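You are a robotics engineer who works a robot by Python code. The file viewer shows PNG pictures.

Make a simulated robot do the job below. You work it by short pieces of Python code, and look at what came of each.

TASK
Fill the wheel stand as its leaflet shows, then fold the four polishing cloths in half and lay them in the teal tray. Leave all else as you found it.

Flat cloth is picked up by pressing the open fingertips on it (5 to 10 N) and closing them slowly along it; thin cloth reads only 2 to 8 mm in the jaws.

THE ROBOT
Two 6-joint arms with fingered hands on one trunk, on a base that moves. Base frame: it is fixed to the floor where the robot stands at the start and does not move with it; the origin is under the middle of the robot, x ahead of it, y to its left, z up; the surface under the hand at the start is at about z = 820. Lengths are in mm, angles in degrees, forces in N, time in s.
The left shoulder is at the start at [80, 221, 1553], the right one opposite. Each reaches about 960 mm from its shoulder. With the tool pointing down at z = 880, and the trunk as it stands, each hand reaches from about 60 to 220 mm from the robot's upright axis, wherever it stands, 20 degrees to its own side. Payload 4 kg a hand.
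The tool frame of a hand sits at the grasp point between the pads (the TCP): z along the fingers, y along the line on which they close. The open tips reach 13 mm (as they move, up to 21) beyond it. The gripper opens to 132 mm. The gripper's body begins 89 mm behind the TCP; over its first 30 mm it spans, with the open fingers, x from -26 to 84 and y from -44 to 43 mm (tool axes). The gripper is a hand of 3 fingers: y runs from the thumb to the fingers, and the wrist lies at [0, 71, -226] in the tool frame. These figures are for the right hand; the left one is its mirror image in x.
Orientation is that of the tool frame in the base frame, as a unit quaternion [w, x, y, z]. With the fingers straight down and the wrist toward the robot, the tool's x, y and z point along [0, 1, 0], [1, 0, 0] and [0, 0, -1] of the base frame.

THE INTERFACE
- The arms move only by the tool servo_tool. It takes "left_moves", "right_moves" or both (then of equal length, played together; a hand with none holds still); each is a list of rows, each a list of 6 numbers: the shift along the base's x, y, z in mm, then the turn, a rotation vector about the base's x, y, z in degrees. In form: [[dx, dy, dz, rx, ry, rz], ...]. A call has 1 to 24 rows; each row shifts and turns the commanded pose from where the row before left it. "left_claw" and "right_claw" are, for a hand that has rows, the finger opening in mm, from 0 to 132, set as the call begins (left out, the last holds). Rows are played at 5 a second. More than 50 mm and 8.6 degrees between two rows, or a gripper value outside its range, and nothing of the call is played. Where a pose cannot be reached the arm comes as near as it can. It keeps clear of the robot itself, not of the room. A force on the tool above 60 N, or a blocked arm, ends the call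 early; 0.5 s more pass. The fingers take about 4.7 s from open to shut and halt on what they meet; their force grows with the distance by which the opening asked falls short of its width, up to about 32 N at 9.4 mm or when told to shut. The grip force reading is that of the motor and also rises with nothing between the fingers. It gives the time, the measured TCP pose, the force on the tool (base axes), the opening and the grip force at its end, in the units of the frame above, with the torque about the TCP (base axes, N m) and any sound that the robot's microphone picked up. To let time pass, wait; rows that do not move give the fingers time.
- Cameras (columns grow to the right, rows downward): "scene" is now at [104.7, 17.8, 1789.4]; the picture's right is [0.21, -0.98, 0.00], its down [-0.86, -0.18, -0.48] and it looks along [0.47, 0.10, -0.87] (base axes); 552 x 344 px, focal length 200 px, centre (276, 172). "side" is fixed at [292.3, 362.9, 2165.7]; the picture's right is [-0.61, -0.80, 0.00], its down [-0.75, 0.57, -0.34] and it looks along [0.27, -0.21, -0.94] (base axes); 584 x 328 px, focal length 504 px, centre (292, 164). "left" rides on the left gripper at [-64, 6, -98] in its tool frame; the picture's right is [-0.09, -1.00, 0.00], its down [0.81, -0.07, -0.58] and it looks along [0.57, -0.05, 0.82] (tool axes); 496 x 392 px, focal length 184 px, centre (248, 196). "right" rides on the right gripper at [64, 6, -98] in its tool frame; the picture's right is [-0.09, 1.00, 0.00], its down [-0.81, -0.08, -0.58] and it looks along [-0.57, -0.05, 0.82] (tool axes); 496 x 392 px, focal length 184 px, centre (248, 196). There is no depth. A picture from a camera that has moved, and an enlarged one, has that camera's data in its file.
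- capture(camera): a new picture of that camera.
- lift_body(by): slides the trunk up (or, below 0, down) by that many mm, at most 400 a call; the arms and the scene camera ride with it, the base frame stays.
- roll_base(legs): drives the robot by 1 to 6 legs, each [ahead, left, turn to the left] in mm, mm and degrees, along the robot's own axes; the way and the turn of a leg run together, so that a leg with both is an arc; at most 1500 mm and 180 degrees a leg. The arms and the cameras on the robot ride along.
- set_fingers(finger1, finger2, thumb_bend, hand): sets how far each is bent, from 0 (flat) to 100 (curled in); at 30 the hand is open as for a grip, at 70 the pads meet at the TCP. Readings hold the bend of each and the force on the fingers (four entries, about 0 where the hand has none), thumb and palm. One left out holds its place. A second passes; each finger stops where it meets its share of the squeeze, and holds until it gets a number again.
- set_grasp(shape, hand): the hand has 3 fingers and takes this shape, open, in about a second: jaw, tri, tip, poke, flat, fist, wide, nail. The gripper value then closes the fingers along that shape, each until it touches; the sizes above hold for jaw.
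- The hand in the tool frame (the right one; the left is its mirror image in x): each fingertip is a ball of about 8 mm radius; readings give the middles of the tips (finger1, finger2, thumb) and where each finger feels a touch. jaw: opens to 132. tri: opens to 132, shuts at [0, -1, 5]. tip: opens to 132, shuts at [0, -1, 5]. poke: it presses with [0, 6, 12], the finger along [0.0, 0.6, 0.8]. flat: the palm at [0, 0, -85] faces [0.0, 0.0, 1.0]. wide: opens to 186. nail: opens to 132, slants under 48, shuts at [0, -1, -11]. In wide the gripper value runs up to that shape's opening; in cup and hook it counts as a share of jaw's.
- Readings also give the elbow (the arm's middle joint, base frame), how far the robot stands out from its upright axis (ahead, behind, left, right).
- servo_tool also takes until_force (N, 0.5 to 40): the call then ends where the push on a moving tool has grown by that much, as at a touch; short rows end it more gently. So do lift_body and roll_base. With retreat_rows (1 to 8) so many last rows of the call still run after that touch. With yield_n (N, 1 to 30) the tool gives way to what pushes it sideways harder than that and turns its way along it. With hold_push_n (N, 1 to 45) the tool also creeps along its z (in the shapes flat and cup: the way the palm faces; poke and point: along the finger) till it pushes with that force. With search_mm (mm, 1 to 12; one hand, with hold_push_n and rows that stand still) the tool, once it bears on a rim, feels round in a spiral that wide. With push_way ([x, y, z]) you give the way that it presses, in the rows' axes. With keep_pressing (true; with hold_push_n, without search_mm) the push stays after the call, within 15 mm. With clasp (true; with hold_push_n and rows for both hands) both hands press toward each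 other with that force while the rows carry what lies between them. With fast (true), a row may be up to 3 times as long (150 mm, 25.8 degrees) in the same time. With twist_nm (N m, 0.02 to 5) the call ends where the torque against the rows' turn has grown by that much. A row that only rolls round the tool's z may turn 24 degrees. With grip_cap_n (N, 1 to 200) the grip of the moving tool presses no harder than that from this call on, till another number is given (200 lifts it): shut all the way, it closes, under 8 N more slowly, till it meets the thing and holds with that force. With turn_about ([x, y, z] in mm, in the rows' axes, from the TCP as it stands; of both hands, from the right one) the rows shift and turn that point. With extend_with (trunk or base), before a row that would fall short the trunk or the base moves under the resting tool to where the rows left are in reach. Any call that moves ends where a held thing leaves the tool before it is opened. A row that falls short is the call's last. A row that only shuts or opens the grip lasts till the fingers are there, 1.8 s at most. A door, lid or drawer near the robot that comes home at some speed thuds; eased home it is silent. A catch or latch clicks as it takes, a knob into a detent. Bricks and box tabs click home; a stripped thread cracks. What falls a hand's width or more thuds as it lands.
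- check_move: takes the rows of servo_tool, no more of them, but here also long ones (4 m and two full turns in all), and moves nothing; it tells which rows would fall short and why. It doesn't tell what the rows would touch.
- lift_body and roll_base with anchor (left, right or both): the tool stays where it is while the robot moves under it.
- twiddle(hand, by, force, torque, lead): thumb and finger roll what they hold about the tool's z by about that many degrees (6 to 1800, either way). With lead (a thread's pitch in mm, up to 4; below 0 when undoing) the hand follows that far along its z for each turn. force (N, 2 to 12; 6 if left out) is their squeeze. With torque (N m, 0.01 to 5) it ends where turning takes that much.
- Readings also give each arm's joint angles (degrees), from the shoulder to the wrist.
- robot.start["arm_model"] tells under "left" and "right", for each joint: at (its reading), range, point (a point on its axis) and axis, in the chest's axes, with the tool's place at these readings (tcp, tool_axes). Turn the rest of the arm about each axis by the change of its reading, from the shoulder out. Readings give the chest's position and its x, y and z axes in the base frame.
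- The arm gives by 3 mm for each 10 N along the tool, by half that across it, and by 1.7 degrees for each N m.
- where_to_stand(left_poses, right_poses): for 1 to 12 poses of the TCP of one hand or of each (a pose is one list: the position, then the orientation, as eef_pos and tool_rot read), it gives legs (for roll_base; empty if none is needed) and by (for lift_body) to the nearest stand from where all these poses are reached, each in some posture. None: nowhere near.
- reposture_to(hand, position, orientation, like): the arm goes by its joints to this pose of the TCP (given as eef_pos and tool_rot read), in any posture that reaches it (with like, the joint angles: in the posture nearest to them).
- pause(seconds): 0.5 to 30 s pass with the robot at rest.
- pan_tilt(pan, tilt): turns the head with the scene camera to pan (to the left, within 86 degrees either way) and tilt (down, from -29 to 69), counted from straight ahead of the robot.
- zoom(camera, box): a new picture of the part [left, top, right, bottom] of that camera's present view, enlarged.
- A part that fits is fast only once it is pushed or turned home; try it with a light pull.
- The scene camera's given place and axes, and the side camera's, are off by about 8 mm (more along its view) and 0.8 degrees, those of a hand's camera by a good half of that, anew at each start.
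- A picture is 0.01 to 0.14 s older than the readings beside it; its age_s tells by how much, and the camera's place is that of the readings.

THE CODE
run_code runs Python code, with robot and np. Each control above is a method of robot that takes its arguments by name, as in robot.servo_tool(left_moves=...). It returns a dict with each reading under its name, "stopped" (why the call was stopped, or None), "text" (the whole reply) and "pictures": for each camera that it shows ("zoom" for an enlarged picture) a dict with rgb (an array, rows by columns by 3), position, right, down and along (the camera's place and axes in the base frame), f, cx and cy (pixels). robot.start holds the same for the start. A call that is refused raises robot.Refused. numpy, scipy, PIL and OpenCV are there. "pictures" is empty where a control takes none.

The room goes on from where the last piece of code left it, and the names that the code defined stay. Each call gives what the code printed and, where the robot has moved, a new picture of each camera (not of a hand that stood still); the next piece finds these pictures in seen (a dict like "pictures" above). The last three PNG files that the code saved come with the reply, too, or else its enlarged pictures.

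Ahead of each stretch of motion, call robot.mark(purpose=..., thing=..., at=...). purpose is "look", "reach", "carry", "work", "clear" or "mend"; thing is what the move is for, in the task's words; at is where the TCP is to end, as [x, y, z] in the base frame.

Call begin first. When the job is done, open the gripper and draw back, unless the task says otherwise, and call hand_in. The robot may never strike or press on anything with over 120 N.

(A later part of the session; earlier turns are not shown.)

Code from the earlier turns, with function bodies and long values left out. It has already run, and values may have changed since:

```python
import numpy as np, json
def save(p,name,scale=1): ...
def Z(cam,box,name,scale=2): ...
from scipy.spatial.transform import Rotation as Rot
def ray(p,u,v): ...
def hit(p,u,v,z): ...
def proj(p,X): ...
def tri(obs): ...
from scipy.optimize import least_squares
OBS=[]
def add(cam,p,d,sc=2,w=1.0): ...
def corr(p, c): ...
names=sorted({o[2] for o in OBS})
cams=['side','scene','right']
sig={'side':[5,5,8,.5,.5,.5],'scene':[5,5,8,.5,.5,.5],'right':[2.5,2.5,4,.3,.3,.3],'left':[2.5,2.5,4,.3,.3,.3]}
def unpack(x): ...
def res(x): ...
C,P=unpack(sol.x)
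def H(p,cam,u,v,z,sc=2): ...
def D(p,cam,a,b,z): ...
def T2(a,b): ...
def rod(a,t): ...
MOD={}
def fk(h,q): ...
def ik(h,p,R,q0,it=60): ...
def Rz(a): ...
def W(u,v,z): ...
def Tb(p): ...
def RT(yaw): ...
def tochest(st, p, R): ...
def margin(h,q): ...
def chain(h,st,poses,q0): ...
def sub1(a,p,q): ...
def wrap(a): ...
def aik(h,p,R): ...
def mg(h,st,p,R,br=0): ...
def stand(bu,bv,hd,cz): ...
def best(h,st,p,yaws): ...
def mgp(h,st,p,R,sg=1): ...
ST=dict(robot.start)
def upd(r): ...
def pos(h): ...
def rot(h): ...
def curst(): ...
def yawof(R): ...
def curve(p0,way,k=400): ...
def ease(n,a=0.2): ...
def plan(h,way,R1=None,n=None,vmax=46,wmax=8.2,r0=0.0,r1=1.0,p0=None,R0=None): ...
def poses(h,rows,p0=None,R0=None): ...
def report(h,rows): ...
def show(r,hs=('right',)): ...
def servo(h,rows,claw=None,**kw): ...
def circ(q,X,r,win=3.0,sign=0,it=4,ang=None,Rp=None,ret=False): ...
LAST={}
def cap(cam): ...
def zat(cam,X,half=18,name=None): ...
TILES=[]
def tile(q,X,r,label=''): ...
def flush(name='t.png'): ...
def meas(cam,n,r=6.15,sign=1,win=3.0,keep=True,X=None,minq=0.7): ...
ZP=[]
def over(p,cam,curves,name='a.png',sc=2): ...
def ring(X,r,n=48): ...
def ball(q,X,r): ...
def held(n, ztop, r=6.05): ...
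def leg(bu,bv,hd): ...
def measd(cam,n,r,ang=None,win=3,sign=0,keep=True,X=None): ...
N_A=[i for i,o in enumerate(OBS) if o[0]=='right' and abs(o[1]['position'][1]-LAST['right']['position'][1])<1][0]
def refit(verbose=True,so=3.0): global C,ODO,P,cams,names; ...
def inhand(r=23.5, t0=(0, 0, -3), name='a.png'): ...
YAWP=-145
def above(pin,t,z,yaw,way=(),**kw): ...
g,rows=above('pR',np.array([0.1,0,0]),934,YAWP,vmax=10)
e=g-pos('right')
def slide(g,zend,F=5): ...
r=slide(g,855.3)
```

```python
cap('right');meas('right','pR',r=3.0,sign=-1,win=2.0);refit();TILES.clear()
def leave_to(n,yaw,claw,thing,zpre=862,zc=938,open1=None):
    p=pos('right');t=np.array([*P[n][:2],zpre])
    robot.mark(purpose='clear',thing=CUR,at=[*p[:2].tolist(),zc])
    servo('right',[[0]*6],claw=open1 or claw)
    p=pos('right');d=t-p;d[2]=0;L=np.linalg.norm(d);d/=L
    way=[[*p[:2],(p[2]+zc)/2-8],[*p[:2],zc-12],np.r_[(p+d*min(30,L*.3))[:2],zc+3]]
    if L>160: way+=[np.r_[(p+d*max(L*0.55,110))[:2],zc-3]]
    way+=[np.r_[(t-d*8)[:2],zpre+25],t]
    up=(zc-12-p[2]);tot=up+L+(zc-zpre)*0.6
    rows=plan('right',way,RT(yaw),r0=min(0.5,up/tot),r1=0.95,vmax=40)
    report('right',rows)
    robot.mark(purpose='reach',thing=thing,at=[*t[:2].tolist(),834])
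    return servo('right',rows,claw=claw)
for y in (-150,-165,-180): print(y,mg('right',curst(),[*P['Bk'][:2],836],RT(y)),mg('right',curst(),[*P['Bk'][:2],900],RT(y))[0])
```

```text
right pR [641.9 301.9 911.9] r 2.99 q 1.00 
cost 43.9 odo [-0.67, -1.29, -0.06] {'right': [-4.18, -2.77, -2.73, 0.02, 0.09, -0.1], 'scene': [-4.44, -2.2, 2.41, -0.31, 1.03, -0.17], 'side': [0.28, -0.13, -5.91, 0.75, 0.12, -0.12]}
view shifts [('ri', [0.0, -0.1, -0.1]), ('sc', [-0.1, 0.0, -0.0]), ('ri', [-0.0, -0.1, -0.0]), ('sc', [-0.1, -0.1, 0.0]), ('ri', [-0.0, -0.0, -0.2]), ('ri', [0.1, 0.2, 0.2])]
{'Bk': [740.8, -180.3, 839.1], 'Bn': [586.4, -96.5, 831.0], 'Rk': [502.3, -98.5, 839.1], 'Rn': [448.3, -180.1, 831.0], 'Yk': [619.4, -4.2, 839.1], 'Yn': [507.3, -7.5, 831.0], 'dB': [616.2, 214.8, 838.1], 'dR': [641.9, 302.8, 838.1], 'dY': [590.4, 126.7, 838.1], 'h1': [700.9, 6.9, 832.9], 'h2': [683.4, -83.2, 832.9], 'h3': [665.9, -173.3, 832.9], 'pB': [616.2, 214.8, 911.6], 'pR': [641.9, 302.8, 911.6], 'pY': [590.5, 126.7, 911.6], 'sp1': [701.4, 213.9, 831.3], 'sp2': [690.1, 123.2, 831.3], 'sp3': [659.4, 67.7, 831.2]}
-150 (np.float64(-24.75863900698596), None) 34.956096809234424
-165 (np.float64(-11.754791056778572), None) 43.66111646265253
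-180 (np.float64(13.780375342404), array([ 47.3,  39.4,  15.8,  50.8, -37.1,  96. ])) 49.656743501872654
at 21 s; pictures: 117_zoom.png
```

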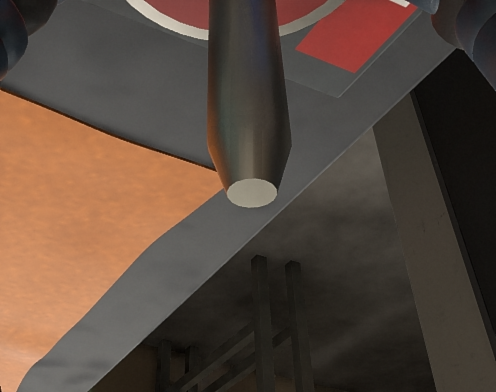

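```python
def safe(h,rows,lim=3):
    o=[mg(h,curst(),p,R) for p,R in poses(h,rows)]
    m=min(a for a,_ in o);print(h,len(rows),'rows, min margin %.0f'%m,'end q',o[-1][1])
    if m<lim: report(h,rows);raise RuntimeError('margin')
    Q=np.array([q for _,q in o])
    if len(Q)>1 and np.abs(np.diff(Q,axis=0)).max()>45: print(Q);raise RuntimeError('jump')
def leave_to(n,yaw,claw,thing,zpre=862,zc=938,open1=None):
    p=pos('right');t=np.array([*P[n][:2],zpre])
    d=t-p;d[2]=0;L=np.linalg.norm(d);d/=L
    way=[[*p[:2],zc-12],np.r_[(p+d*min(30,L*.3))[:2],zc+3]]
    if L>160: way+=[np.r_[(p+d*max(L*0.55,110))[:2],zc-3]]
    way+=[np.r_[(t-d*8)[:2],zpre+25],t]
    up=(zc-12-p[2]);tot=up+L+(zc-zpre)*0.6
    rows=plan('right',way,RT(yaw),r0=min(0.5,up/tot),r1=0.97,vmax=40)
    safe('right',rows)
    robot.mark(purpose='clear',thing=CUR,at=[*p[:2].tolist(),zc])
    servo('right',[[0]*6],claw=open1 or claw)
    robot.mark(purpose='reach',thing=thing,at=[*t[:2].tolist(),834])
    return servo('right',rows,claw=claw)
CUR='thick red wheel'
r=leave_to('Bk',-195,70,'thick blue wheel')
cap('right');meas('right','Bk',r=6.05);meas('right','h3',r=6.4);meas('right','h2',r=6.4);flush()
```

```text
right 18 rows, min margin 25 end q [ 45.7  27.2  43.3  31.  -39.  130.6]
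right t 22.3 stop None pos [641.9 302.6 855.9] tab [518.7 484.3 855.9] yaw -145.2 zax [0.002, -0.001, -1.0] F [0.4, -0.3, 0.6] w 68.7 grip 0.1
right t 23.9 stop None pos [654.  240.9 940.6] tab [549.1 429.3 940.6] yaw -152.0 zax [0.004, -0.001, -1.0] F [-0.1, 0.7, 0.0] w 68.9 grip 0.1
at 24 s; pictures: scene, right, side
```

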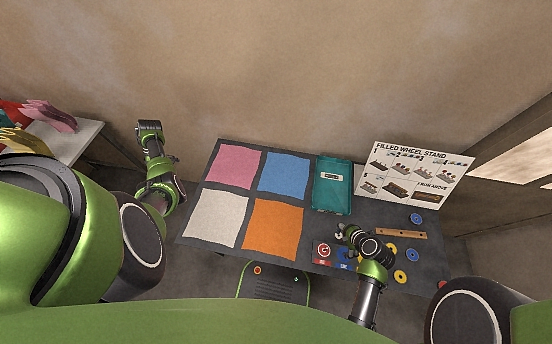

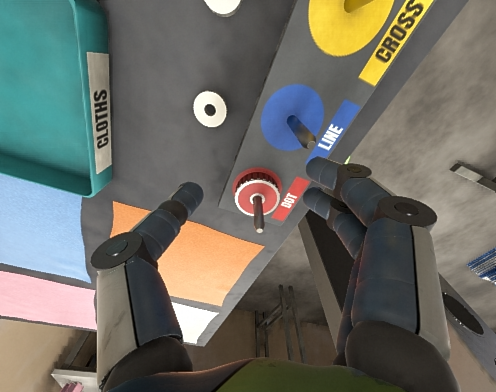

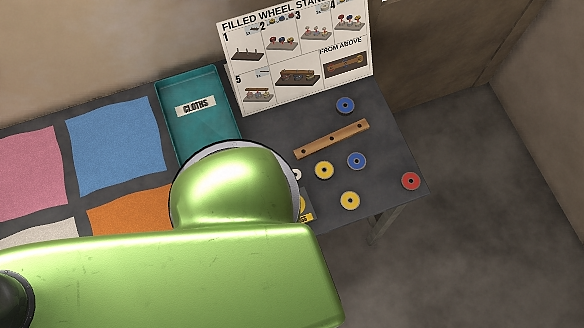

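```python
print(r['text'])
t=np.array([*P['Bk'][:2],862]);p=pos('right');d=t-p;d[2]=0;d/=np.linalg.norm(d)
rows=plan('right',[np.r_[(p+d*150)[:2],935],np.r_[(t-d*8)[:2],887],t],RT(-195),vmax=40,r1=.97)
report('right',rows)
print(robot.check_move(right_moves=rows.tolist())['text'])
```

```text
time_s: 23.9
left_eef_pos: [1036.5, 985.6, 958.9]
left_tool_rot: [0.0, 0.807, 0.591, -0.001]
left_contact_force: [-0.3, 0.0, 0.1]
left_wrist_torque: [0.01, -0.05, -0.02]
left_width: 131.9
left_finger_force: 0.0
left_shape: jaw
left_bend: [30.0, 30.0, 30.0]
left_finger forces: [0.0, 0.1, 0.0, 0.0, 0.1, 0.0]
left_fingertips: [[-12.3, 73.9, 5.8], [11.5, 73.9, 5.1], [0.1, -75.1, 4.3]]
left_joint angles: [40.8, 32.4, 0.0, 52.1, -27.4, -114.2, -45.5]
left_elbow: [793.0, 831.0, 1257.0]
right_eef_pos: [654.0, 240.9, 940.6]
right_tool_rot: [-0.001, 0.767, -0.641, 0.002]
right_contact_force: [-0.1, 0.7, 0.0]
right_wrist_torque: [-0.11, 0.01, -0.03]
right_width: 68.9
right_finger_force: 0.1
right_shape: jaw
right_bend: [49.0, 49.0, 49.0]
right_finger forces: [0.0, 0.0, 0.0, 0.0, 0.0, 0.0]
right_fingertips: [[12.1, 42.3, 5.0], [-12.0, 43.0, 5.4], [0.2, -42.9, 3.8]]
right_joint angles: [16.2, -33.9, 0.0, 121.1, 31.3, -59.8, 126.7]
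right_elbow: [299.0, 416.0, 1221.0]
right hand out of reach, approached as far as the arm can: row 5 (row 5: the arm would meet the robot's body; short by 13.0 mm and 1.0 degrees)
right joints allow a turn about the tool's z of: [20.0, 0.0]
trunk travel left (down, up): [-806.0, 34.0]
robot x, y, heading: [436.5, 553.2, -17.6]
stands out: [580.0, 290.0, 650.0, 330.0]
chest position: [439.0, 553.4, 1553.1]
chest axes: [[0.9537, -0.3006, -0.0014], [0.3006, 0.9537, -0.0009], [0.0016, 0.0004, 1.0]]
head pan, tilt: [12.1, 60.8]
right 14 rows; margins [27, 29, 31, 35, 39, 43, 44, 42, 40, 39, 38, 37, 39, 41] end q [ 45.7  27.2  43.3  31.  -39.  130.6]
right hand would fall short: row 1, 2, 3, 4, 5, 6, 7, 8, 9, 10, 11, 12, 13, 14 (row 1: the arm would meet the robot's body; short by 16.0 mm and 2.0 degrees; another posture of the arm reaches the last pose; with extend_with the robot looks for a place from which the rows are in reach)
right fingertips at the last pose, as now bent (base frame): [[699.0, -167.0, 857.0], [712.0, -147.0, 857.0], [777.0, -203.0, 858.0]]
at 24 s; pictures: scene, side
```

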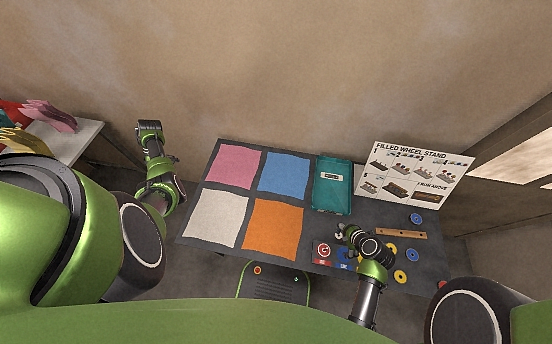

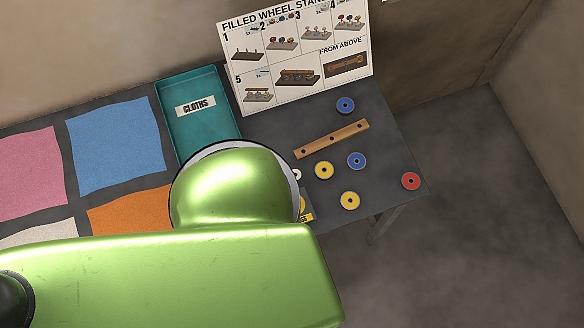

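```python
def fromchest(st,p,R):
    Rb=Rz(st[2]);c=np.array([st[0],st[1],0])+Rb@np.array([7.4,2.7,0])+[0,0,st[3]]
    return Rb@p+c,Rb@R
def rowsto(h,L):
    p,R=pos(h),rot(h);o=[]
    for p1,R1 in L:
        o.append(np.r_[p1-p,np.degrees(Rot.from_matrix(R1@R.T).as_rotvec())].tolist());p,R=p1,R1
    return o
def okq(j1,j2):
    q0=np.array([16,-10,100,31,-60,126.]);L=[]
    for q in ([16,-25,115,31,-60,126.],q0,[j1,-10,100,31,-60,126.],[j1,j2,min(125,85-j2),31,-60,126.]):
        p,R,_,_=fk('right',np.array(q,float));L.append(fromchest(curst(),p,R))
    t=robot.check_move(right_moves=rowsto('right',L))['text'];return t.startswith('every')
for j1 in (0,10,20,30,45,60,75):
    print(j1,[(j2,okq(j1,j2)) for j2 in (-10,-15,-20,-25,-30,-40)])
```

```text
0 [(-10, False), (-15, False), (-20, False), (-25, False), (-30, False), (-40, False)]
10 [(-10, False), (-15, False), (-20, False), (-25, False), (-30, False), (-40, False)]
20 [(-10, False), (-15, False), (-20, False), (-25, False), (-30, False), (-40, False)]
30 [(-10, False), (-15, False), (-20, False), (-25, False), (-30, False), (-40, False)]
45 [(-10, False), (-15, False), (-20, False), (-25, False), (-30, False), (-40, False)]
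60 [(-10, False), (-15, False), (-20, False), (-25, False), (-30, False), (-40, False)]
75 [(-10, False), (-15, False), (-20, False), (-25, False), (-30, False), (-40, False)]
at 24 s; pictures: scene, side
```

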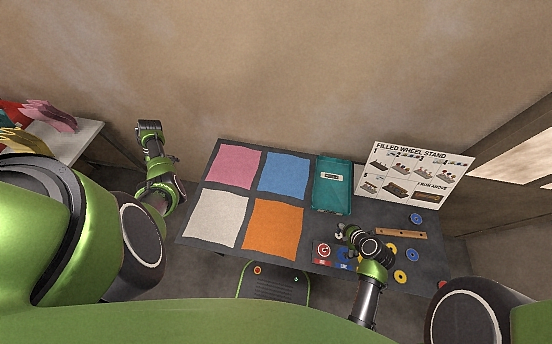

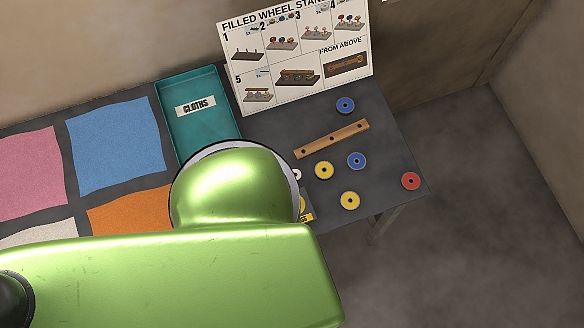

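```python
def cm(h,L):
    return robot.check_move(**{h+'_moves':rowsto(h,L)})['text'].split('\n')[0]
p=pos('right');R=rot('right')
print(cm('right',[(p+W(50,0,0),R)]))
print(cm('right',[(p+W(30,20,0),R)]))
print(cm('right',[(p+W(100,0,0),R),(p+W(150,-100,0),R)]))
L=[]
for q in ([16,-25,115,31,-60,126.],[16,-10,100,31,-60,126.]):
    pp,RR,_,_=fk('right',np.array(q,float));L.append(fromchest(curst(),pp,RR))
print(cm('right',L),L[0][0],p)
```

```text
every row is in reach
every row is in reach
every row is in reach
right hand would fall short: row 1 (row 1: the arm would meet the robot's body; short by 50.0 mm and 3.0 degrees; another posture of the arm reaches the last pose; with extend_with the robot looks for a place from which the rows are in reach) [711.2 203.  937.2] [654.  240.9 940.6]
at 24 s; pictures: scene, side
```

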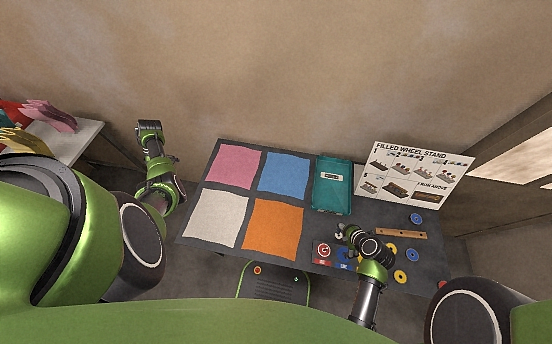

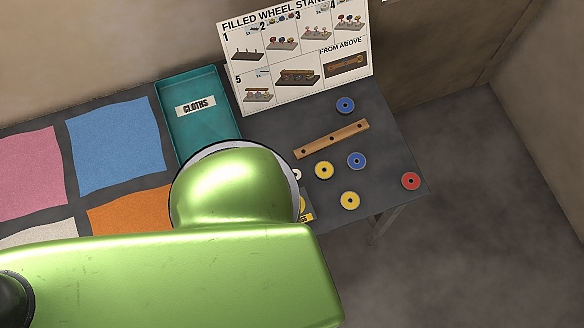

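```python
def okq(j1,j2):
    L=[(pos('right')+W(150,0,0),rot('right'))]
    for q in ([10,10,80,31,-60,126.],[j1/2,15,75,31,-60,126.],[j1,15,75,31,-60,126.],[j1,j2,min(125,85-j2),31,-60,126.]):
        p,R,_,_=fk('right',np.array(q,float));L.append(fromchest(curst(),p,R))
    return cm('right',L).startswith('every')
LIM={}
for j1 in (-40,-20,0,10,15,20,30,45,60,75):
    lo,hi=-55,15
    for k in range(6):
        m=(lo+hi)/2
        if okq(j1,m): hi=m
        else: lo=m
    LIM[j1]=hi
print(LIM)
```

```text
{-40: -53.90625, -20: -53.90625, 0: -53.90625, 10: -53.90625, 15: -37.5, 20: -25.46875, 30: -25.46875, 45: -25.46875, 60: -29.84375, 75: -51.71875}
at 24 s; pictures: scene, side
```

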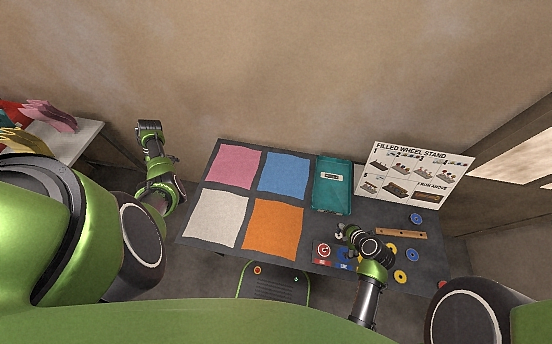

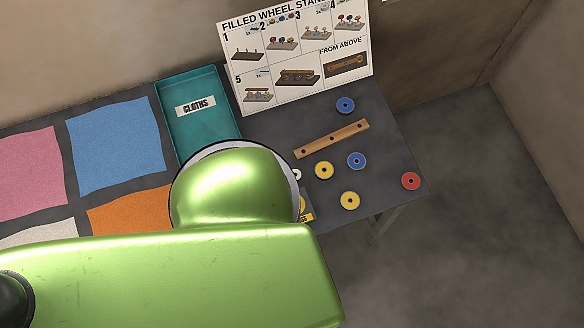

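```python
def margin(h,q):
    m=MOD[h];a=min((q-m['rg'][:,0]).min(),(m['rg'][:,1]-q).min())
    return min(a,max(q[1]+25.5,11-q[0],q[0]-75))
res_=[]
for hd in (0,-10,-20):
 for bu in (160,190,220,250):
  for bv in (640,670,700):
    st=stand(bu,bv,hd,1553);ms=[]
    for n in ('Rn','Yk','sp1'):
        ms.append(max(min(mgp('right',st,[*P[n][:2],z],RT(y)) for z in (834,940)) for y in (-140,-160,-180,-200)))
    for n in ('pR','pB','pY'):
        ms.append(max(min(mgp('right',st,[*P[n][:2],z],RT(y)) for z in (855,945)) for y in (-135,-150,-165,-180)))
    ms.append(min(mgp('right',st,[*P['h2'][:2],z],RT(-173)) for z in (834,940)))
    ms.append(min(mgp('right',st,[*P['pB'][:2],z],RT(-178.6)) for z in (900,945)))
    ms.append(min(mgp('right',st,[*(P['pB']*a+P['pY']*(1-a))[:2],945],RT(-165)) for a in (.25,.5,.75)))
    res_.append((round(min(ms)),hd,bu,bv,np.round(ms)))
res_.sort(key=lambda r:-r[0])
for r in res_[:12]: print(r)
```

```text
(7, -10, 160, 670, array([38., 32., 21., 23., 10., 17., 29.,  7.,  7.]))
(6, -20, 220, 670, array([42., 29., 24., 31., 16., 15., 38.,  7.,  6.]))
(6, -20, 220, 700, array([29., 33., 19., 27., 13., 17., 27., 13.,  6.]))
(5, -20, 190, 670, array([37., 33., 23., 31., 18., 18., 24.,  5., 10.]))
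(3, -10, 190, 670, array([42., 29., 16., 24.,  7., 14., 41.,  9.,  3.]))
(3, -20, 250, 670, array([40., 26., 23., 30., 14., 11., 40., 10.,  3.]))
(2, -10, 190, 700, array([29., 32., 17., 16.,  8., 17., 31.,  2.,  5.]))
(2, -20, 250, 700, array([35., 29., 17., 27., 11., 14., 40., 11.,  2.]))
(1, 0, 160, 640, array([38., 26., 14., 19.,  4., 11., 39.,  3.,  1.]))
(1, 0, 160, 700, array([23., 32., 17.,  7.,  8., 17., 30.,  1.,  5.]))
(0, 0, 160, 670, array([37., 29., 15., 11.,  6., 14., 41., -0.,  2.]))
(0, -10, 190, 640, array([38., 27., 18., 27., 12., 11., 39., -0.,  3.]))
at 24 s; pictures: none, as the robot has not moved
```

```python
res_=[]
for hd in (-20,-25):
 for bu in (180,200,220):
  for bv in (675,690,705):
    st=stand(bu,bv,hd,1553);ms=[]
    for n in ('Rn','Yk','sp1'):
        ms.append(max(min(mgp('right',st,[*P[n][:2],z],RT(y)) for z in (834,940)) for y in (-140,-160,-180,-200)))
    for n in ('pR','pB','pY'):
        ms.append(max(min(mgp('right',st,[*P[n][:2],z],RT(y)) for z in (855,945)) for y in (-135,-150,-165,-180)))
    ms.append(min(mgp('right',st,[*P['h2'][:2],z],RT(-173)) for z in (834,940)))
    ms.append(min(mgp('right',st,[*P['pB'][:2],z],RT(-178.6)) for z in (900,945)))
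    ms.append(min(mgp('right',st,[*(P['pB']*a+P['pY']*(1-a))[:2],945],RT(-165)) for a in (.25,.5,.75)))
    res_.append((round(min(ms)),hd,bu,bv,np.round(ms)))
res_.sort(key=lambda r:-r[0])
for r in res_[:6]: print(r)
def chk(**kw):
    t=robot.check_move(**{k+'_moves':np.array(v).tolist() for k,v in kw.items()})['text']
    if not t.startswith('every'): print(t);raise RuntimeError('check')
def servo(h,rows,claw=None,**kw):
    a={h+'_moves':np.round(np.array(rows,float),3).tolist()}
    if claw is not None: a[h+'_claw']=float(claw)
    r=upd(robot.servo_tool(**a,**kw));show(r,(h,))
    for l in r['text'].split('\n'):
        if 'out of reach' in l or 'sound' in l or 'heard' in l: print('!!',l)
    return r
t=np.array([*P['Bk'][:2],862])
rows=plan('right',[W(610,425,940),W(690,300,925),W(750,85,887),t],RT(-195),vmax=42,r0=0.1,r1=.97)
report('right',rows);chk(right=rows)
robot.mark(purpose='reach',thing='thick blue wheel',at=[*t[:2].tolist(),834])
r=servo('right',rows,claw=70)
cap('right');meas('right','Bk',r=6.05);meas('right','h3',r=6.4);meas('right','h2',r=6.4);flush()
```

```text
(10, -25, 220, 690, array([29., 34., 26., 32., 18., 19., 16., 11., 10.]))
(9, -20, 200, 690, array([30., 34., 21., 29., 13., 19., 18., 11.,  9.]))
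(7, -20, 200, 675, array([37., 32., 23., 30., 16., 17., 28.,  7.,  9.]))
(7, -20, 220, 690, array([35., 31., 20., 29., 12., 16., 32., 13.,  7.]))
(7, -20, 220, 705, array([25., 33., 19., 26., 12., 18., 24., 12.,  7.]))
(7, -25, 220, 675, array([37., 32., 25., 35., 21., 18., 27.,  7., 11.]))
right 14 rows; margins [-3, -1, 4, 8, 13, 17, 20, 25, 29, 34, 37, 37, 38, 41] end q [ 45.7  27.2  43.3  31.  -39.  130.6]
right t 28.0 stop None pos [ 741.6 -180.5  861.5] tab [761.3  54.8 861.5] yaw 165.3 zax [-0.004, -0.0, -1.0] F [0.1, -0.1, 0.4] w 68.9 grip 0.0
right Bk [ 740.8 -182.5  839.1] r 6.05 q 1.00 
right h3 [ 666.1 -175.4  832.9] r 6.57 q 1.00 
right h2 [685.1 -82.7 832.9] r 6.47 q 0.47 REJ
at 28 s; pictures: scene, right, side, t.png
```

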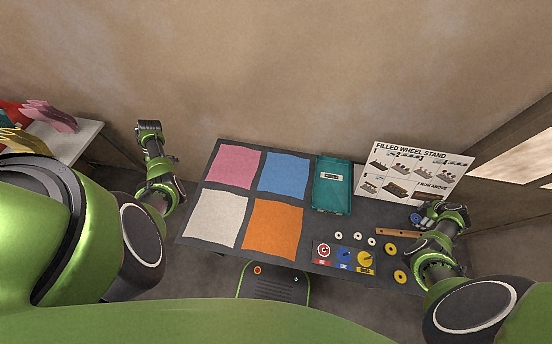

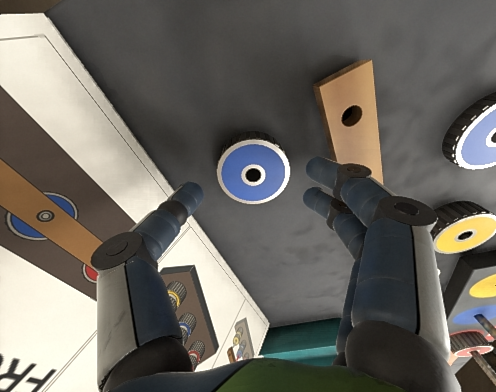

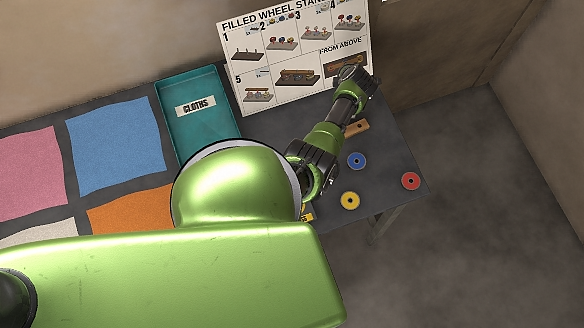

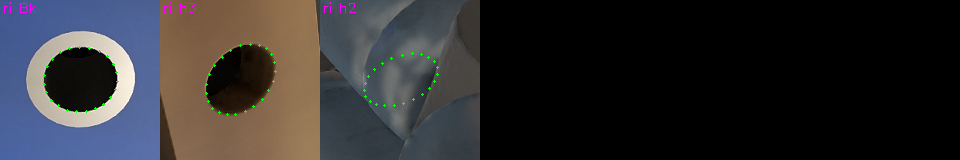

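```python
cap('scene')
for n in ('sp1','sp2','sp3'): meas('scene',n,r=5.9,win=2.5)
for n in ('dB','dY'): measd('scene',n,32.3)
meas('right','Yk',r=6.05)
refit();TILES.clear()
def grab(n,yaw,z,thing,F=14,rh=6.05):
    Y=meas('right',n,r=rh,keep=False);g=np.array([*Y[:2],z])
    robot.mark(purpose='reach',thing=thing,at=g.tolist())
    servo('right',plan('right',[g+[0,0,14],g],RT(yaw),vmax=12))
    r=servo('right',[[0]*6],claw=0,grip_cap_n=F);print(ST['right_finger forces'],ST['right_fingertips'])
    return held(n,P[n][2],rh)
print(meas('right','Bk',r=6.05,keep=False))
```

```text
scene sp1 [701.1 213.9 831.3] r 5.93 q 0.81 
scene sp2 [689.8 123.2 831.3] r 5.97 q 0.88 
scene sp3 [659.   67.7 831.2] r 5.96 q 0.81 
scene dB [615.9 214.4 838.1] r 32.10 q 0.85 
scene dY [590.  126.3 838.1] r 32.14 q 0.82 
right Yk [619.6  -6.6 839.1] r 6.05 q 1.00 
cost 45.8 odo [0.43, -0.25, -0.05] {'right': [-3.73, -3.38, -2.42, 0.03, 0.08, -0.08], 'scene': [-4.97, -2.22, 0.88, -0.3, 1.04, -0.15], 'side': [1.26, 0.05, -8.59, 0.75, 0.13, -0.09]}
view shifts [('ri', [-0.1, -0.2, 0.0]), ('sc', [-0.1, -0.1, 0.1]), ('ri', [-0.1, -0.1, -0.1]), ('ri', [0.1, 0.1, 0.1]), ('ri', [-0.0, 0.2, 0.0]), ('sc', [0.3, 0.1, 0.0])]
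{'Bk': [740.4, -182.0, 837.9], 'Bn': [585.6, -97.8, 829.8], 'Rk': [501.3, -99.8, 837.9], 'Rn': [447.1, -181.6, 829.8], 'Yk': [618.7, -5.3, 837.9], 'Yn': [506.3, -8.6, 829.8], 'dB': [615.6, 214.3, 837.1], 'dR': [641.5, 302.5, 837.1], 'dY': [589.7, 125.9, 837.1], 'h1': [700.4, 5.8, 831.7], 'h2': [682.8, -84.5, 831.7], 'h3': [665.3, -174.9, 831.7], 'pB': [615.6, 214.2, 910.8], 'pR': [641.5, 302.5, 910.8], 'pY': [589.7, 125.9, 910.8], 'sp1': [701.1, 213.4, 830.0], 'sp2': [689.7, 122.5, 830.1], 'sp3': [658.9, 66.8, 830.0]}
right Bk [ 740.4 -182.3  837.9] r 6.07 q 1.00 
[ 740.4 -182.3  837.9]
at 28 s; pictures: 245_zoom.png, 246_zoom.png, 247_zoom.png
```

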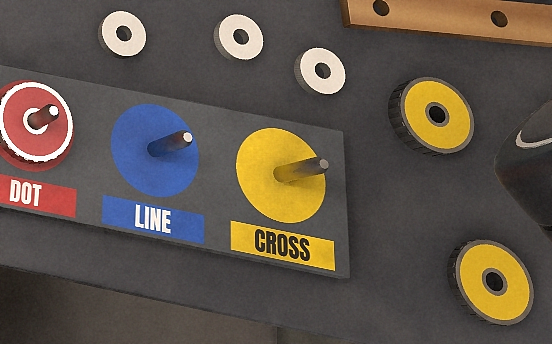

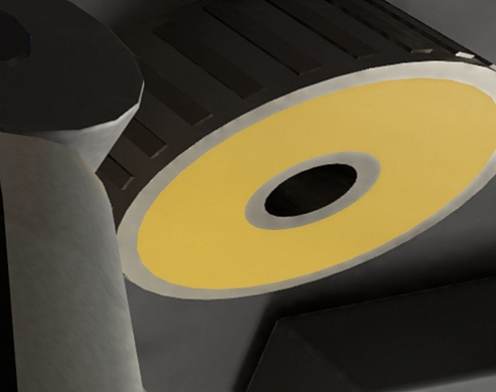

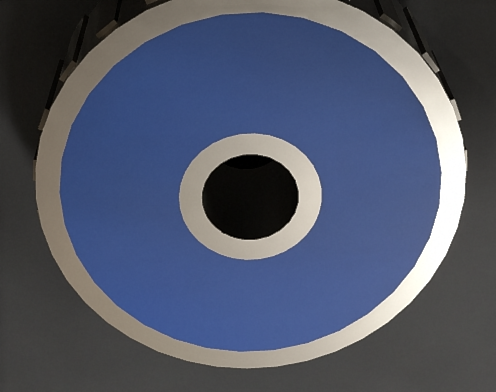

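```python
refit(False,so=0.05);ZT=817.5
CUR='thick blue wheel'
ZG=835.0
HT=grab('Bk',-195,ZG,CUR);TILES.clear()
stB=stand(220,690,-25,1553)
for n in ('pR','pB','pY'):
    print(n,[(y,round(min(mgp('right',stB,[*P[n][:2],z],RT(y)) for z in (855,900,945)))) for y in (-130,-140,-150,-160,-170,-180)])
for n in ('Yk','sp1','sp2','sp3','Rn','Bn','Yn'):
    print(n,Tb(P[n]),[(y,round(min(mgp('right',stB,[*P[n][:2],z],RT(y)) for z in (831,900,940)))) for y in (-130,-145,-160,-175,-190,-205,-220)])
```

```text
cost 46.6 odo [-0.0, -0.0, -0.0] {'right': [-3.85, -3.5, -2.43, 0.04, 0.1, -0.1], 'scene': [-5.26, -2.05, 0.54, -0.3, 1.05, -0.18], 'side': [1.53, 0.09, -9.09, 0.75, 0.12, -0.07]}
view shifts [('ri', [-0.2, -0.2, 0.0]), ('sc', [-0.2, -0.2, 0.1]), ('ri', [-0.2, -0.1, -0.1]), ('ri', [0.1, 0.1, 0.1]), ('ri', [0.1, 0.1, -0.0]), ('sc', [0.4, 0.0, 0.0])]
right Bk [ 740.4 -182.4  837.8] r 6.08 q 1.00 
right t 29.4 stop None pos [ 740.6 -182.7  834.8] tab [761.   52.4 834.8] yaw 164.8 zax [0.004, 0.0, -1.0] F [0.6, -0.9, 0.4] w 68.9 grip 0.1
right t 31.8 stop None pos [ 740.3 -181.9  834.7] tab [760.5  53.1 834.7] yaw 164.9 zax [0.002, 0.001, -1.0] F [1.2, -0.3, 0.2] w 46.2 grip 14.0
[6.8, 6.3, 0.1, 0.0, 13.4, 0.0] [[12.3, 32.7, 5.1], [-12.3, 30.5, 4.8], [-0.1, -30.7, 3.6]]
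right Bk [ 739.3 -182.2  837.8] r 6.08 q 1.00 
in tool [0.75, 0.69, -3.07]
pR [(-130, 31), (-140, 32), (-150, 29), (-160, 15), (-170, 0), (-180, -50)]
pB [(-130, 13), (-140, 14), (-150, 15), (-160, 17), (-170, 19), (-180, 10)]
pY [(-130, 20), (-140, 18), (-150, 16), (-160, 15), (-170, 13), (-180, 12)]
Yk [590.8 183.9 837.8] [(-130, 22), (-145, 31), (-160, 34), (-175, 32), (-190, 26), (-205, 6), (-220, -50)]
sp1 [602.5 417.4 829.9] [(-130, 23), (-145, 23), (-160, 25), (-175, 7), (-190, -50), (-205, -50), (-220, -50)]
sp2 [619.4 327.3 829.9] [(-130, 30), (-145, 28), (-160, 25), (-175, 23), (-190, 2), (-205, -50), (-220, -50)]
sp3 [607.  264.9 829.9] [(-130, 27), (-145, 31), (-160, 28), (-175, 26), (-190, 14), (-205, -8), (-220, -50)]
Rn [481.1 -36.4 829.6] [(-130, -54), (-145, -41), (-160, -27), (-175, -13), (-190, -1), (-205, 29), (-220, 22)]
Bn [587.5  85.6 829.6] [(-130, -16), (-145, -2), (-160, 31), (-175, 39), (-190, 38), (-205, 19), (-220, -2)]
Yn [484.7 146.4 829.7] [(-130, 12), (-145, 21), (-160, 28), (-175, 25), (-190, 23), (-205, 21), (-220, 3)]
at 32 s; pictures: scene, right, side, 248_zoom.png, 252_zoom.png
```

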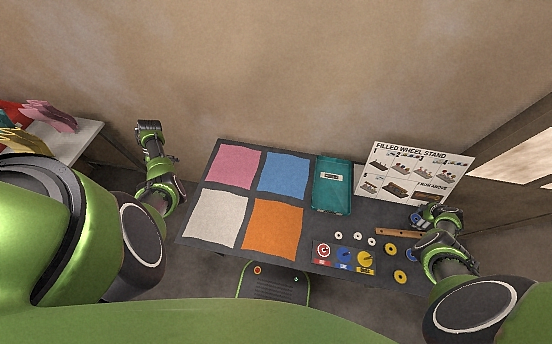

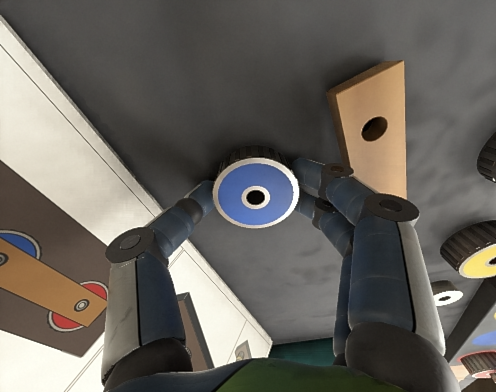

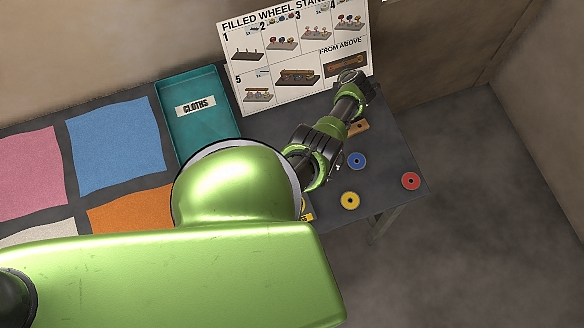

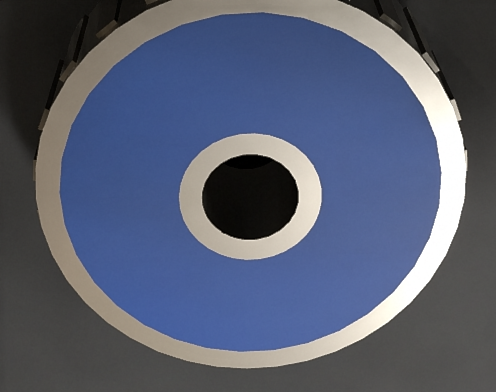

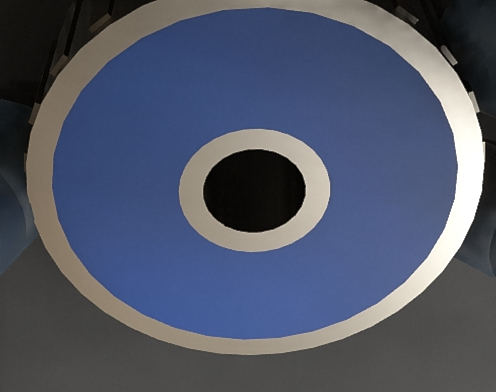

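```python
x,y,h0=ST['robot x, y, heading']
rel=Rz(25)@(Tb(P['pB'])-[220,690,0]);rel[2]=942
t=Rz(h0)@rel+[x,y,0];p=pos('right')
rows=plan('right',[p+[0,0,25],W(735,130,900),W(690,360,938),t],RT(-155+25),r0=0.08,vmax=42)
report('right',rows);chk(right=rows)
robot.mark(purpose='carry',thing=CUR,at=[*P['pB'][:2].tolist(),855])
r=servo('right',rows)
r=upd(robot.roll_base(legs=[leg(220,690,-25)]));show(r);print(ST['robot x, y, heading'],Tb([*ST['robot x, y, heading'][:2],0]),ST['chest position'])
cap('right');meas('right','pY',r=3.0,sign=-1,win=2.5);meas('right','sp2',r=6.05);meas('right','pR',r=3.0,sign=-1,win=2);measd('right','dY',32.4);measd('right','dB',32.4)
inhand(r=23.9,t0=HT);flush()
```

```text
right 15 rows; margins [36, 38, 39, 37, 32, 28, 24, 21, 18, 15, 13, 11, 9, 14, 16] end q [ -4.9 -17.1 110.6  29.7 -66.1 129.7]
right t 36.2 stop None pos [773.1 296.7 942.6] tab [645.4 518.8 942.6] yaw -130.2 zax [0.002, -0.001, -1.0] F [-0.8, 0.1, -4.0] w 46.1 grip 14.1
right t 38.1 stop None pos [620.4 215.9 942.2] tab [524.7 395.2 942.2] yaw -154.9 zax [0.0, -0.003, -1.0] F [-0.7, 0.3, -3.4] w 46.1 grip 14.1
[418.7, 589.0, -42.0] [218.6 688.8   0. ] [424.8, 588.4, 1553.1]
right pY [590.1 125.5 910.7] r 3.00 q 1.00 
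right sp2 [690.  122.1 829.9] r 6.10 q 1.00 
right pR [641.8 302.3 910.7] r 3.05 q 1.00 
right dY [589.9 125.6 837. ] r 32.27 q 0.85 
right dB [615.8 214.  837. ] r 32.29 q 0.72 
hole [1.4, 1.12, -3.07] r 6.080 q 1.00 ring [1.23, 1.12, -3.07] r 23.972 q 1.00
at 38 s; pictures: scene, right, left, side, t.png
```

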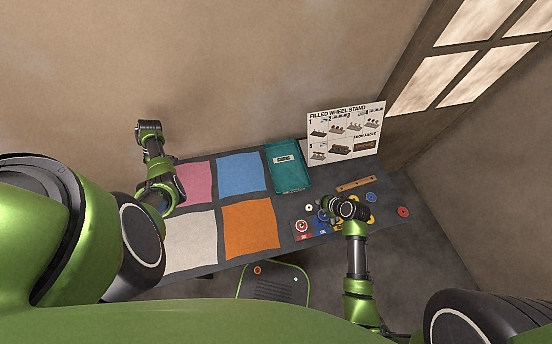

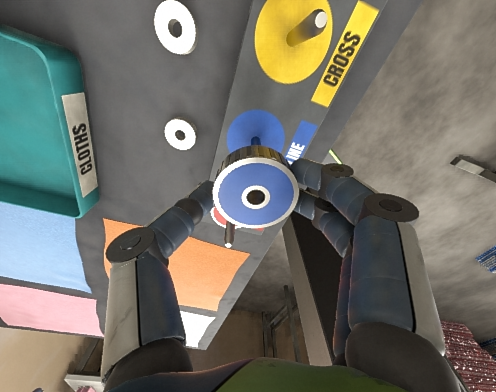

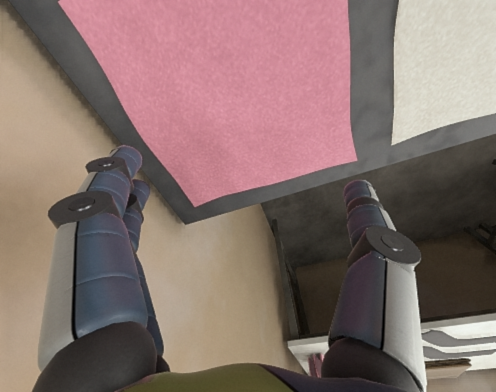

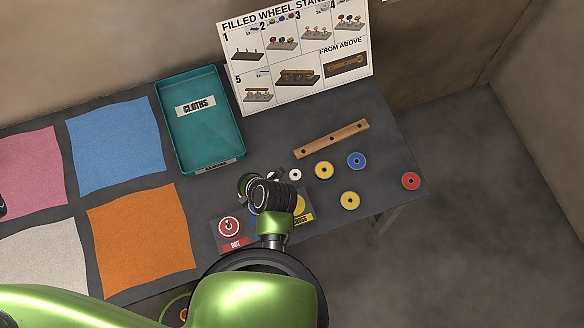

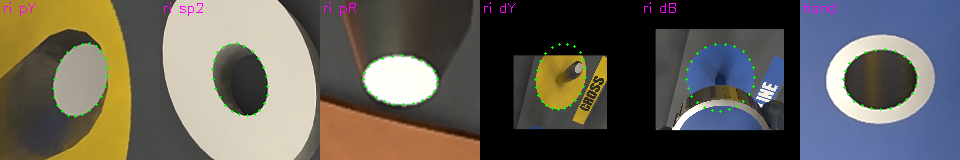

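```python
refit(False,so=0.05)
def put(pin,t,yaw,zend,F=5):
    R=RT(yaw);g=np.array([*(P[pin][:2]-(R@np.array([t[0],t[1],0]))[:2]),zend])
    e=g-pos('right');dr=np.degrees(Rot.from_matrix(R@rot('right').T).as_rotvec());print('to go',e,dr)
    d=-e[2]
    steps=[1,2,3,4];rest=d-sum(steps)-5
    n=max(1,int(np.ceil(rest/5)));steps+=[rest/n]*n+[3,2,1,1,1]
    rows=np.zeros((len(steps),6));rows[:,2]=-np.array(steps);rows[0,:2]=e[:2]*.6;rows[1,:2]=e[:2]*.4;rows[0,3:]=dr
    return servo('right',rows,until_force=F)
r=put('pB',[1.3,1.1],-155,854.5)
v=Z('right',[124,100,372,296],'a.png',1)
```

```text
cost 47.1 odo [-0.0, -0.0, -0.0] {'right': [-3.78, -3.46, -2.36, 0.05, 0.09, -0.11], 'scene': [-5.09, -2.16, 0.61, -0.3, 1.04, -0.17], 'side': [1.59, -0.16, -8.96, 0.74, 0.12, -0.07]}
view shifts [('sc', [-0.2, -0.2, 0.1]), ('ri', [-0.1, -0.1, -0.1]), ('ri', [0.1, 0.1, 0.1]), ('ri', [0.1, 0.0, 0.0]), ('sc', [0.4, 0.0, 0.1]), ('ri', [-0.2, 0.1, -0.0])]
to go [ -3.8  -0.4 -87.7] [ 0.2  0.  -0.1]
right t 43.7 stop stopped in row 24 (right hand): the force on the tool changed by as much as was asked; the commanded pose now lies on the row's line, as far along as the tool got pos [616.2 215.3 854.6] tab [520.9 393.4 854.6] yaw -154.9 zax [-0.001, -0.002, -1.0] F [-0.8, -0.2, -1.0] w 46.1 grip 14.0
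at 44 s; pictures: scene, right, side, a.png
```

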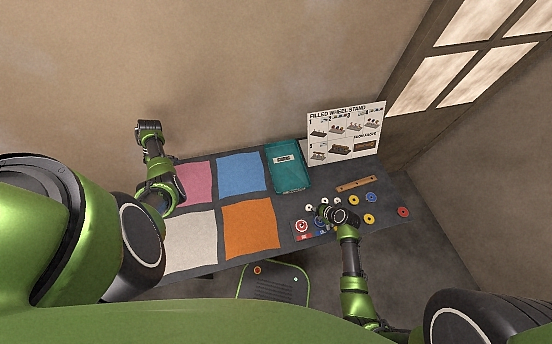

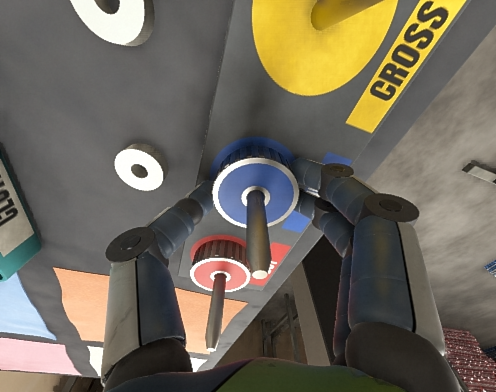

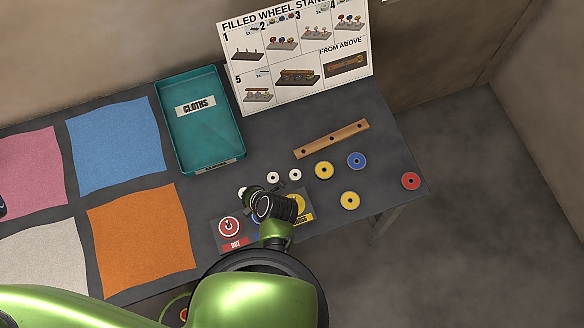

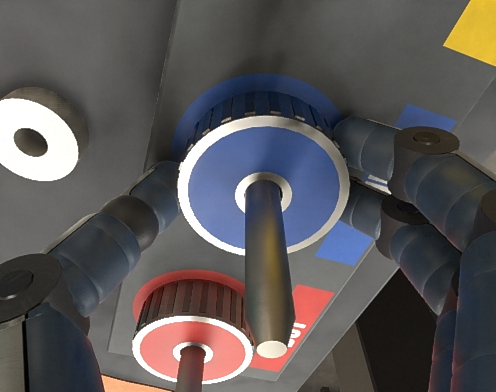

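```python
def handpts(w,part=None):
    o=[];y=w/2+8
    for x,s in ((12,1),(-12,1),(0,-1)):
        a=np.array([x,s*y,4.5]);b=np.array([x,s*(y+13),-18]);c=np.array([x,s*(y*0.55+30),-48]);d=np.array([x,s*35,-90])
        for u,v,r_ in ((a,b,9),(b,c,11),(c,d,13)):
            for f in np.linspace(0,1,5): o.append(np.r_[u+(v-u)*f,r_])
    for x in (-20,0,30,60,80): o.append([x,0,-108,20])
    if part:
        for a in np.linspace(0,6.28,16):
            for rr in (part,part/2): o.append([rr*np.cos(a),rr*np.sin(a),17,0])
    return np.array(o,float)
def clear_pins(rows,w,part=None,skip=None):
    hp=handpts(w,part);m=1e9;ps=[(pos('right'),rot('right'))]+poses('right',rows)
    for (p0,R0),(p1,R1) in zip(ps,ps[1:]):
        for f in (0.33,0.66,1):
            X=p0+(p1-p0)*f+hp[:,:3]@R1.T
            for n in ('pR','pB','pY'):
                dxy=np.maximum(0,np.linalg.norm(X[:,:2]-P[n][:2],axis=1)-5.5);dz=np.maximum(0,X[:,2]-P[n][2])
                m=min(m,(np.hypot(dxy,dz)-hp[:,3]).min())
    print('pin clearance %.1f'%m);return m
def leave_to(n,yaw,claw,thing,zpre=858,zc=936,open1=None,way=None):
    p=pos('right');t=np.array([*P[n][:2],zpre])
    d=t-p;d[2]=0;L=np.linalg.norm(d);d/=L
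    if way is None:
        way=[[*p[:2],zc-12],np.r_[(p+d*min(30,L*.3))[:2],zc+3]]
        if L>160: way+=[np.r_[(p+d*max(L*0.55,110))[:2],zc-3]]
        way+=[np.r_[(t-d*6)[:2],zpre+25]]
    up=(zc-12-p[2]);tot=up+L+(zc-zpre)*0.6
    rows=plan('right',list(way)+[t],RT(yaw),r0=min(0.5,up/tot),r1=0.97,vmax=36)
    safe('right',rows);chk(right=rows)
    assert min(clear_pins(rows,claw),clear_pins(rows,open1 or claw))>4
    robot.mark(purpose='clear',thing=CUR,at=[*p[:2].tolist(),zc])
    servo('right',[[0]*6],claw=open1 or claw)
    robot.mark(purpose='reach',thing=thing,at=[*t[:2].tolist(),833])
    r=servo('right',rows,claw=claw);assert np.linalg.norm(pos('right')-t)<4
    cap('right');return r
r=leave_to('Yk',-160,68,'thick yellow wheel')
meas('right','Yk',r=6.08);meas('right','Bn',r=6.08);flush()
```

```text
right 11 rows, min margin 12 end q [ 18.6  10.8  67.1  39.6 -63.3 103.6]
pin clearance 13.4
pin clearance 13.4
right t 45.3 stop None pos [615.6 215.8 854.4] tab [520.2 393.7 854.4] yaw -154.9 zax [-0.001, -0.002, -1.0] F [-0.7, -0.8, 1.3] w 70.2 grip 0.0
right t 48.1 stop None pos [618.1  -5.3 858.4] tab [590.1 183.9 858.4] yaw -159.9 zax [0.001, 0.001, -1.0] F [-0.1, 0.3, 1.1] w 67.5 grip 0.1
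right Yk [618.2  -6.  837.7] r 6.05 q 1.00 
right Bn [585.3 -98.1 829.6] r 6.13 q 0.69 REJ
at 48 s; pictures: scene, right, side, t.png
```

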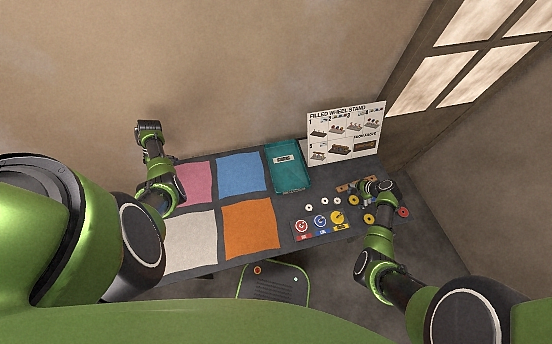

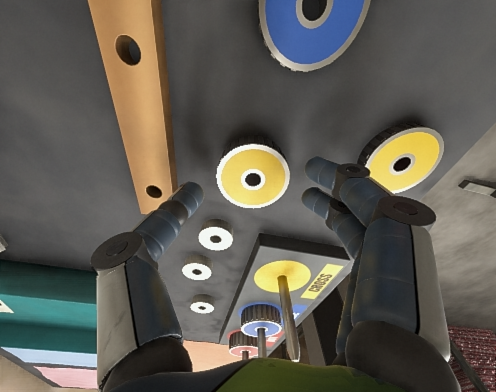

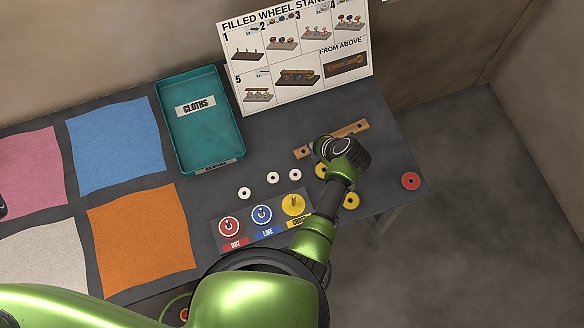

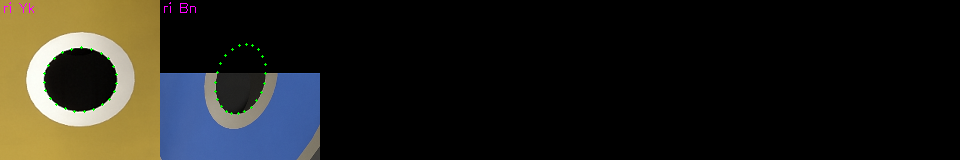

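```python
meas('right','h1',r=6.5);meas('right','h2',r=6.5);meas('right','sp3',r=6.08);TILES.clear()
def carry_to(pin,t,yaw,thing,zend,zc=938,part=27,way=None):
    R=RT(yaw);g=np.array([*(P[pin][:2]-(R@np.array([t[0],t[1],0]))[:2]),zc])
    p=pos('right');d=g-p;d[2]=0;L=np.linalg.norm(d);d/=L
    if way is None:
        way=[p+[0,0,28]]
        if L>200: way+=[np.r_[(p+d*(L-130))[:2],zc-8]]
        way+=[np.r_[(p+d*max(8,L-70))[:2],zc+1]]
    rows=plan('right',list(way)+[g],R,r0=0.12,r1=0.95,vmax=36)
    safe('right',rows);chk(right=rows);assert clear_pins(rows,ST['right_width'],part)>3
    robot.mark(purpose='carry',thing=thing,at=[*g[:2].tolist(),zend])
    r=servo('right',rows);assert np.linalg.norm(pos('right')-g)<4
    cap('right');return r
CUR='thick yellow wheel'
HT=grab('Yk',-160,835,CUR);zg=pos('right')[2]
r=carry_to('pY',HT,-155,CUR,zg+19.8)
t,rr=inhand(r=23.9,t0=HT);flush()
```

```text
right h1 [699.4   5.  831.5] r 6.41 q 1.00 
right h2 [682.  -84.8 831.5] r 6.40 q 1.00 
right sp3 [658.2  65.9 829.8] r 6.06 q 1.00 
right Yk [618.2  -6.  837.7] r 6.04 q 1.00 
right t 49.0 stop None pos [618.5  -6.7 834.7] tab [590.9 182.7 834.7] yaw -159.9 zax [-0.0, 0.003, -1.0] F [-1.4, 0.3, 0.3] w 67.5 grip 0.1
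right t 50.8 stop None pos [618.7  -6.4 834.5] tab [591.  183.  834.5] yaw -159.9 zax [-0.001, 0.001, -1.0] F [0.1, 0.1, 0.7] w 46.6 grip 14.0
[6.4, 6.4, 0.0, 0.0, 13.1, 0.1] [[11.9, 32.3, 4.6], [-11.9, 30.4, 5.1], [0.7, -31.5, 3.6]]
right Yk [618.   -6.  837.7] r 6.07 q 1.00 
in tool [-0.39, 0.66, -3.22]
right 7 rows, min margin 15 end q [ 11.7 -10.3 104.3  35.4 -75.  115.6]
pin clearance 10.7
right t 52.8 stop None pos [590.9 125.9 938.9] tab [524.1 300.5 938.9] yaw -155.2 zax [0.003, -0.005, -1.0] F [0.3, -0.9, -3.0] w 46.4 grip 13.8
hole [-0.19, 0.58, -3.22] r 6.066 q 1.00 ring [-0.36, 0.54, -3.22] r 23.927 q 1.00
at 53 s; pictures: scene, right, side, t.png
```

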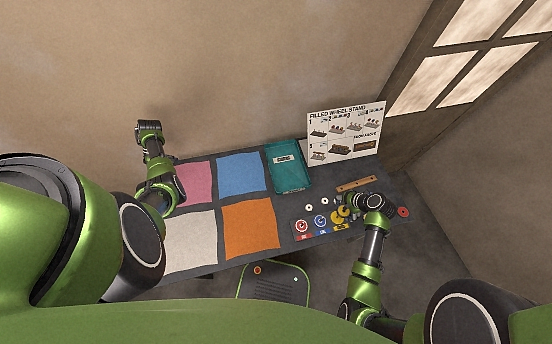

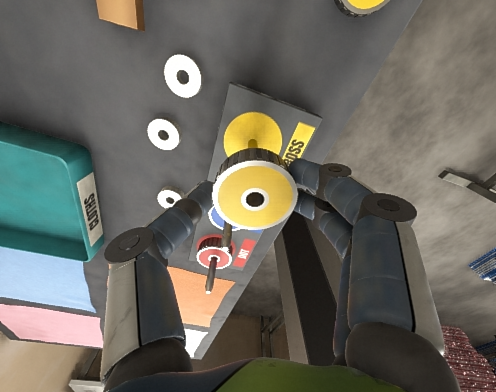

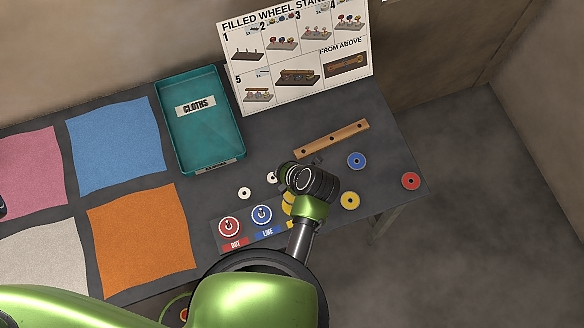

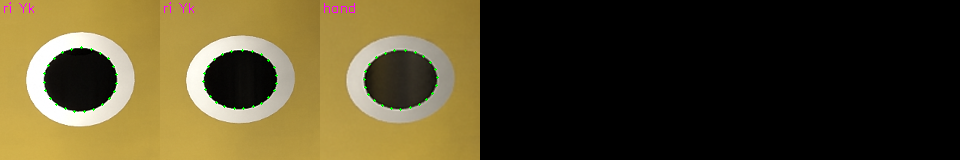

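```python
meas('right','sp2',r=6.08);meas('right','sp3',r=6.08);measd('right','dY',32.3);TILES.clear()
r=put('pY',[-0.3,0.55],-155,zg+19.8)
v=Z('right',[124,100,372,296],'a.png',1)
```

```text
right sp2 [689.7 122.  829.9] r 6.07 q 1.00 
right sp3 [658.8  66.4 829.8] r 6.08 q 1.00 
right dY [589.7 125.5 837. ] r 32.18 q 0.75 
to go [ -0.5  -0.4 -84.6] [0.3 0.2 0.2]
right t 57.9 stop stopped in row 23 (right hand): the force on the tool changed by as much as was asked; the commanded pose now lies on the row's line, as far along as the tool got pos [590.4 125.  854.6] tab [523.9 299.5 854.6] yaw -155.2 zax [-0.003, 0.008, -1.0] F [-0.3, 0.7, -0.6] w 46.4 grip 13.9
at 58 s; pictures: scene, right, side, a.png
```

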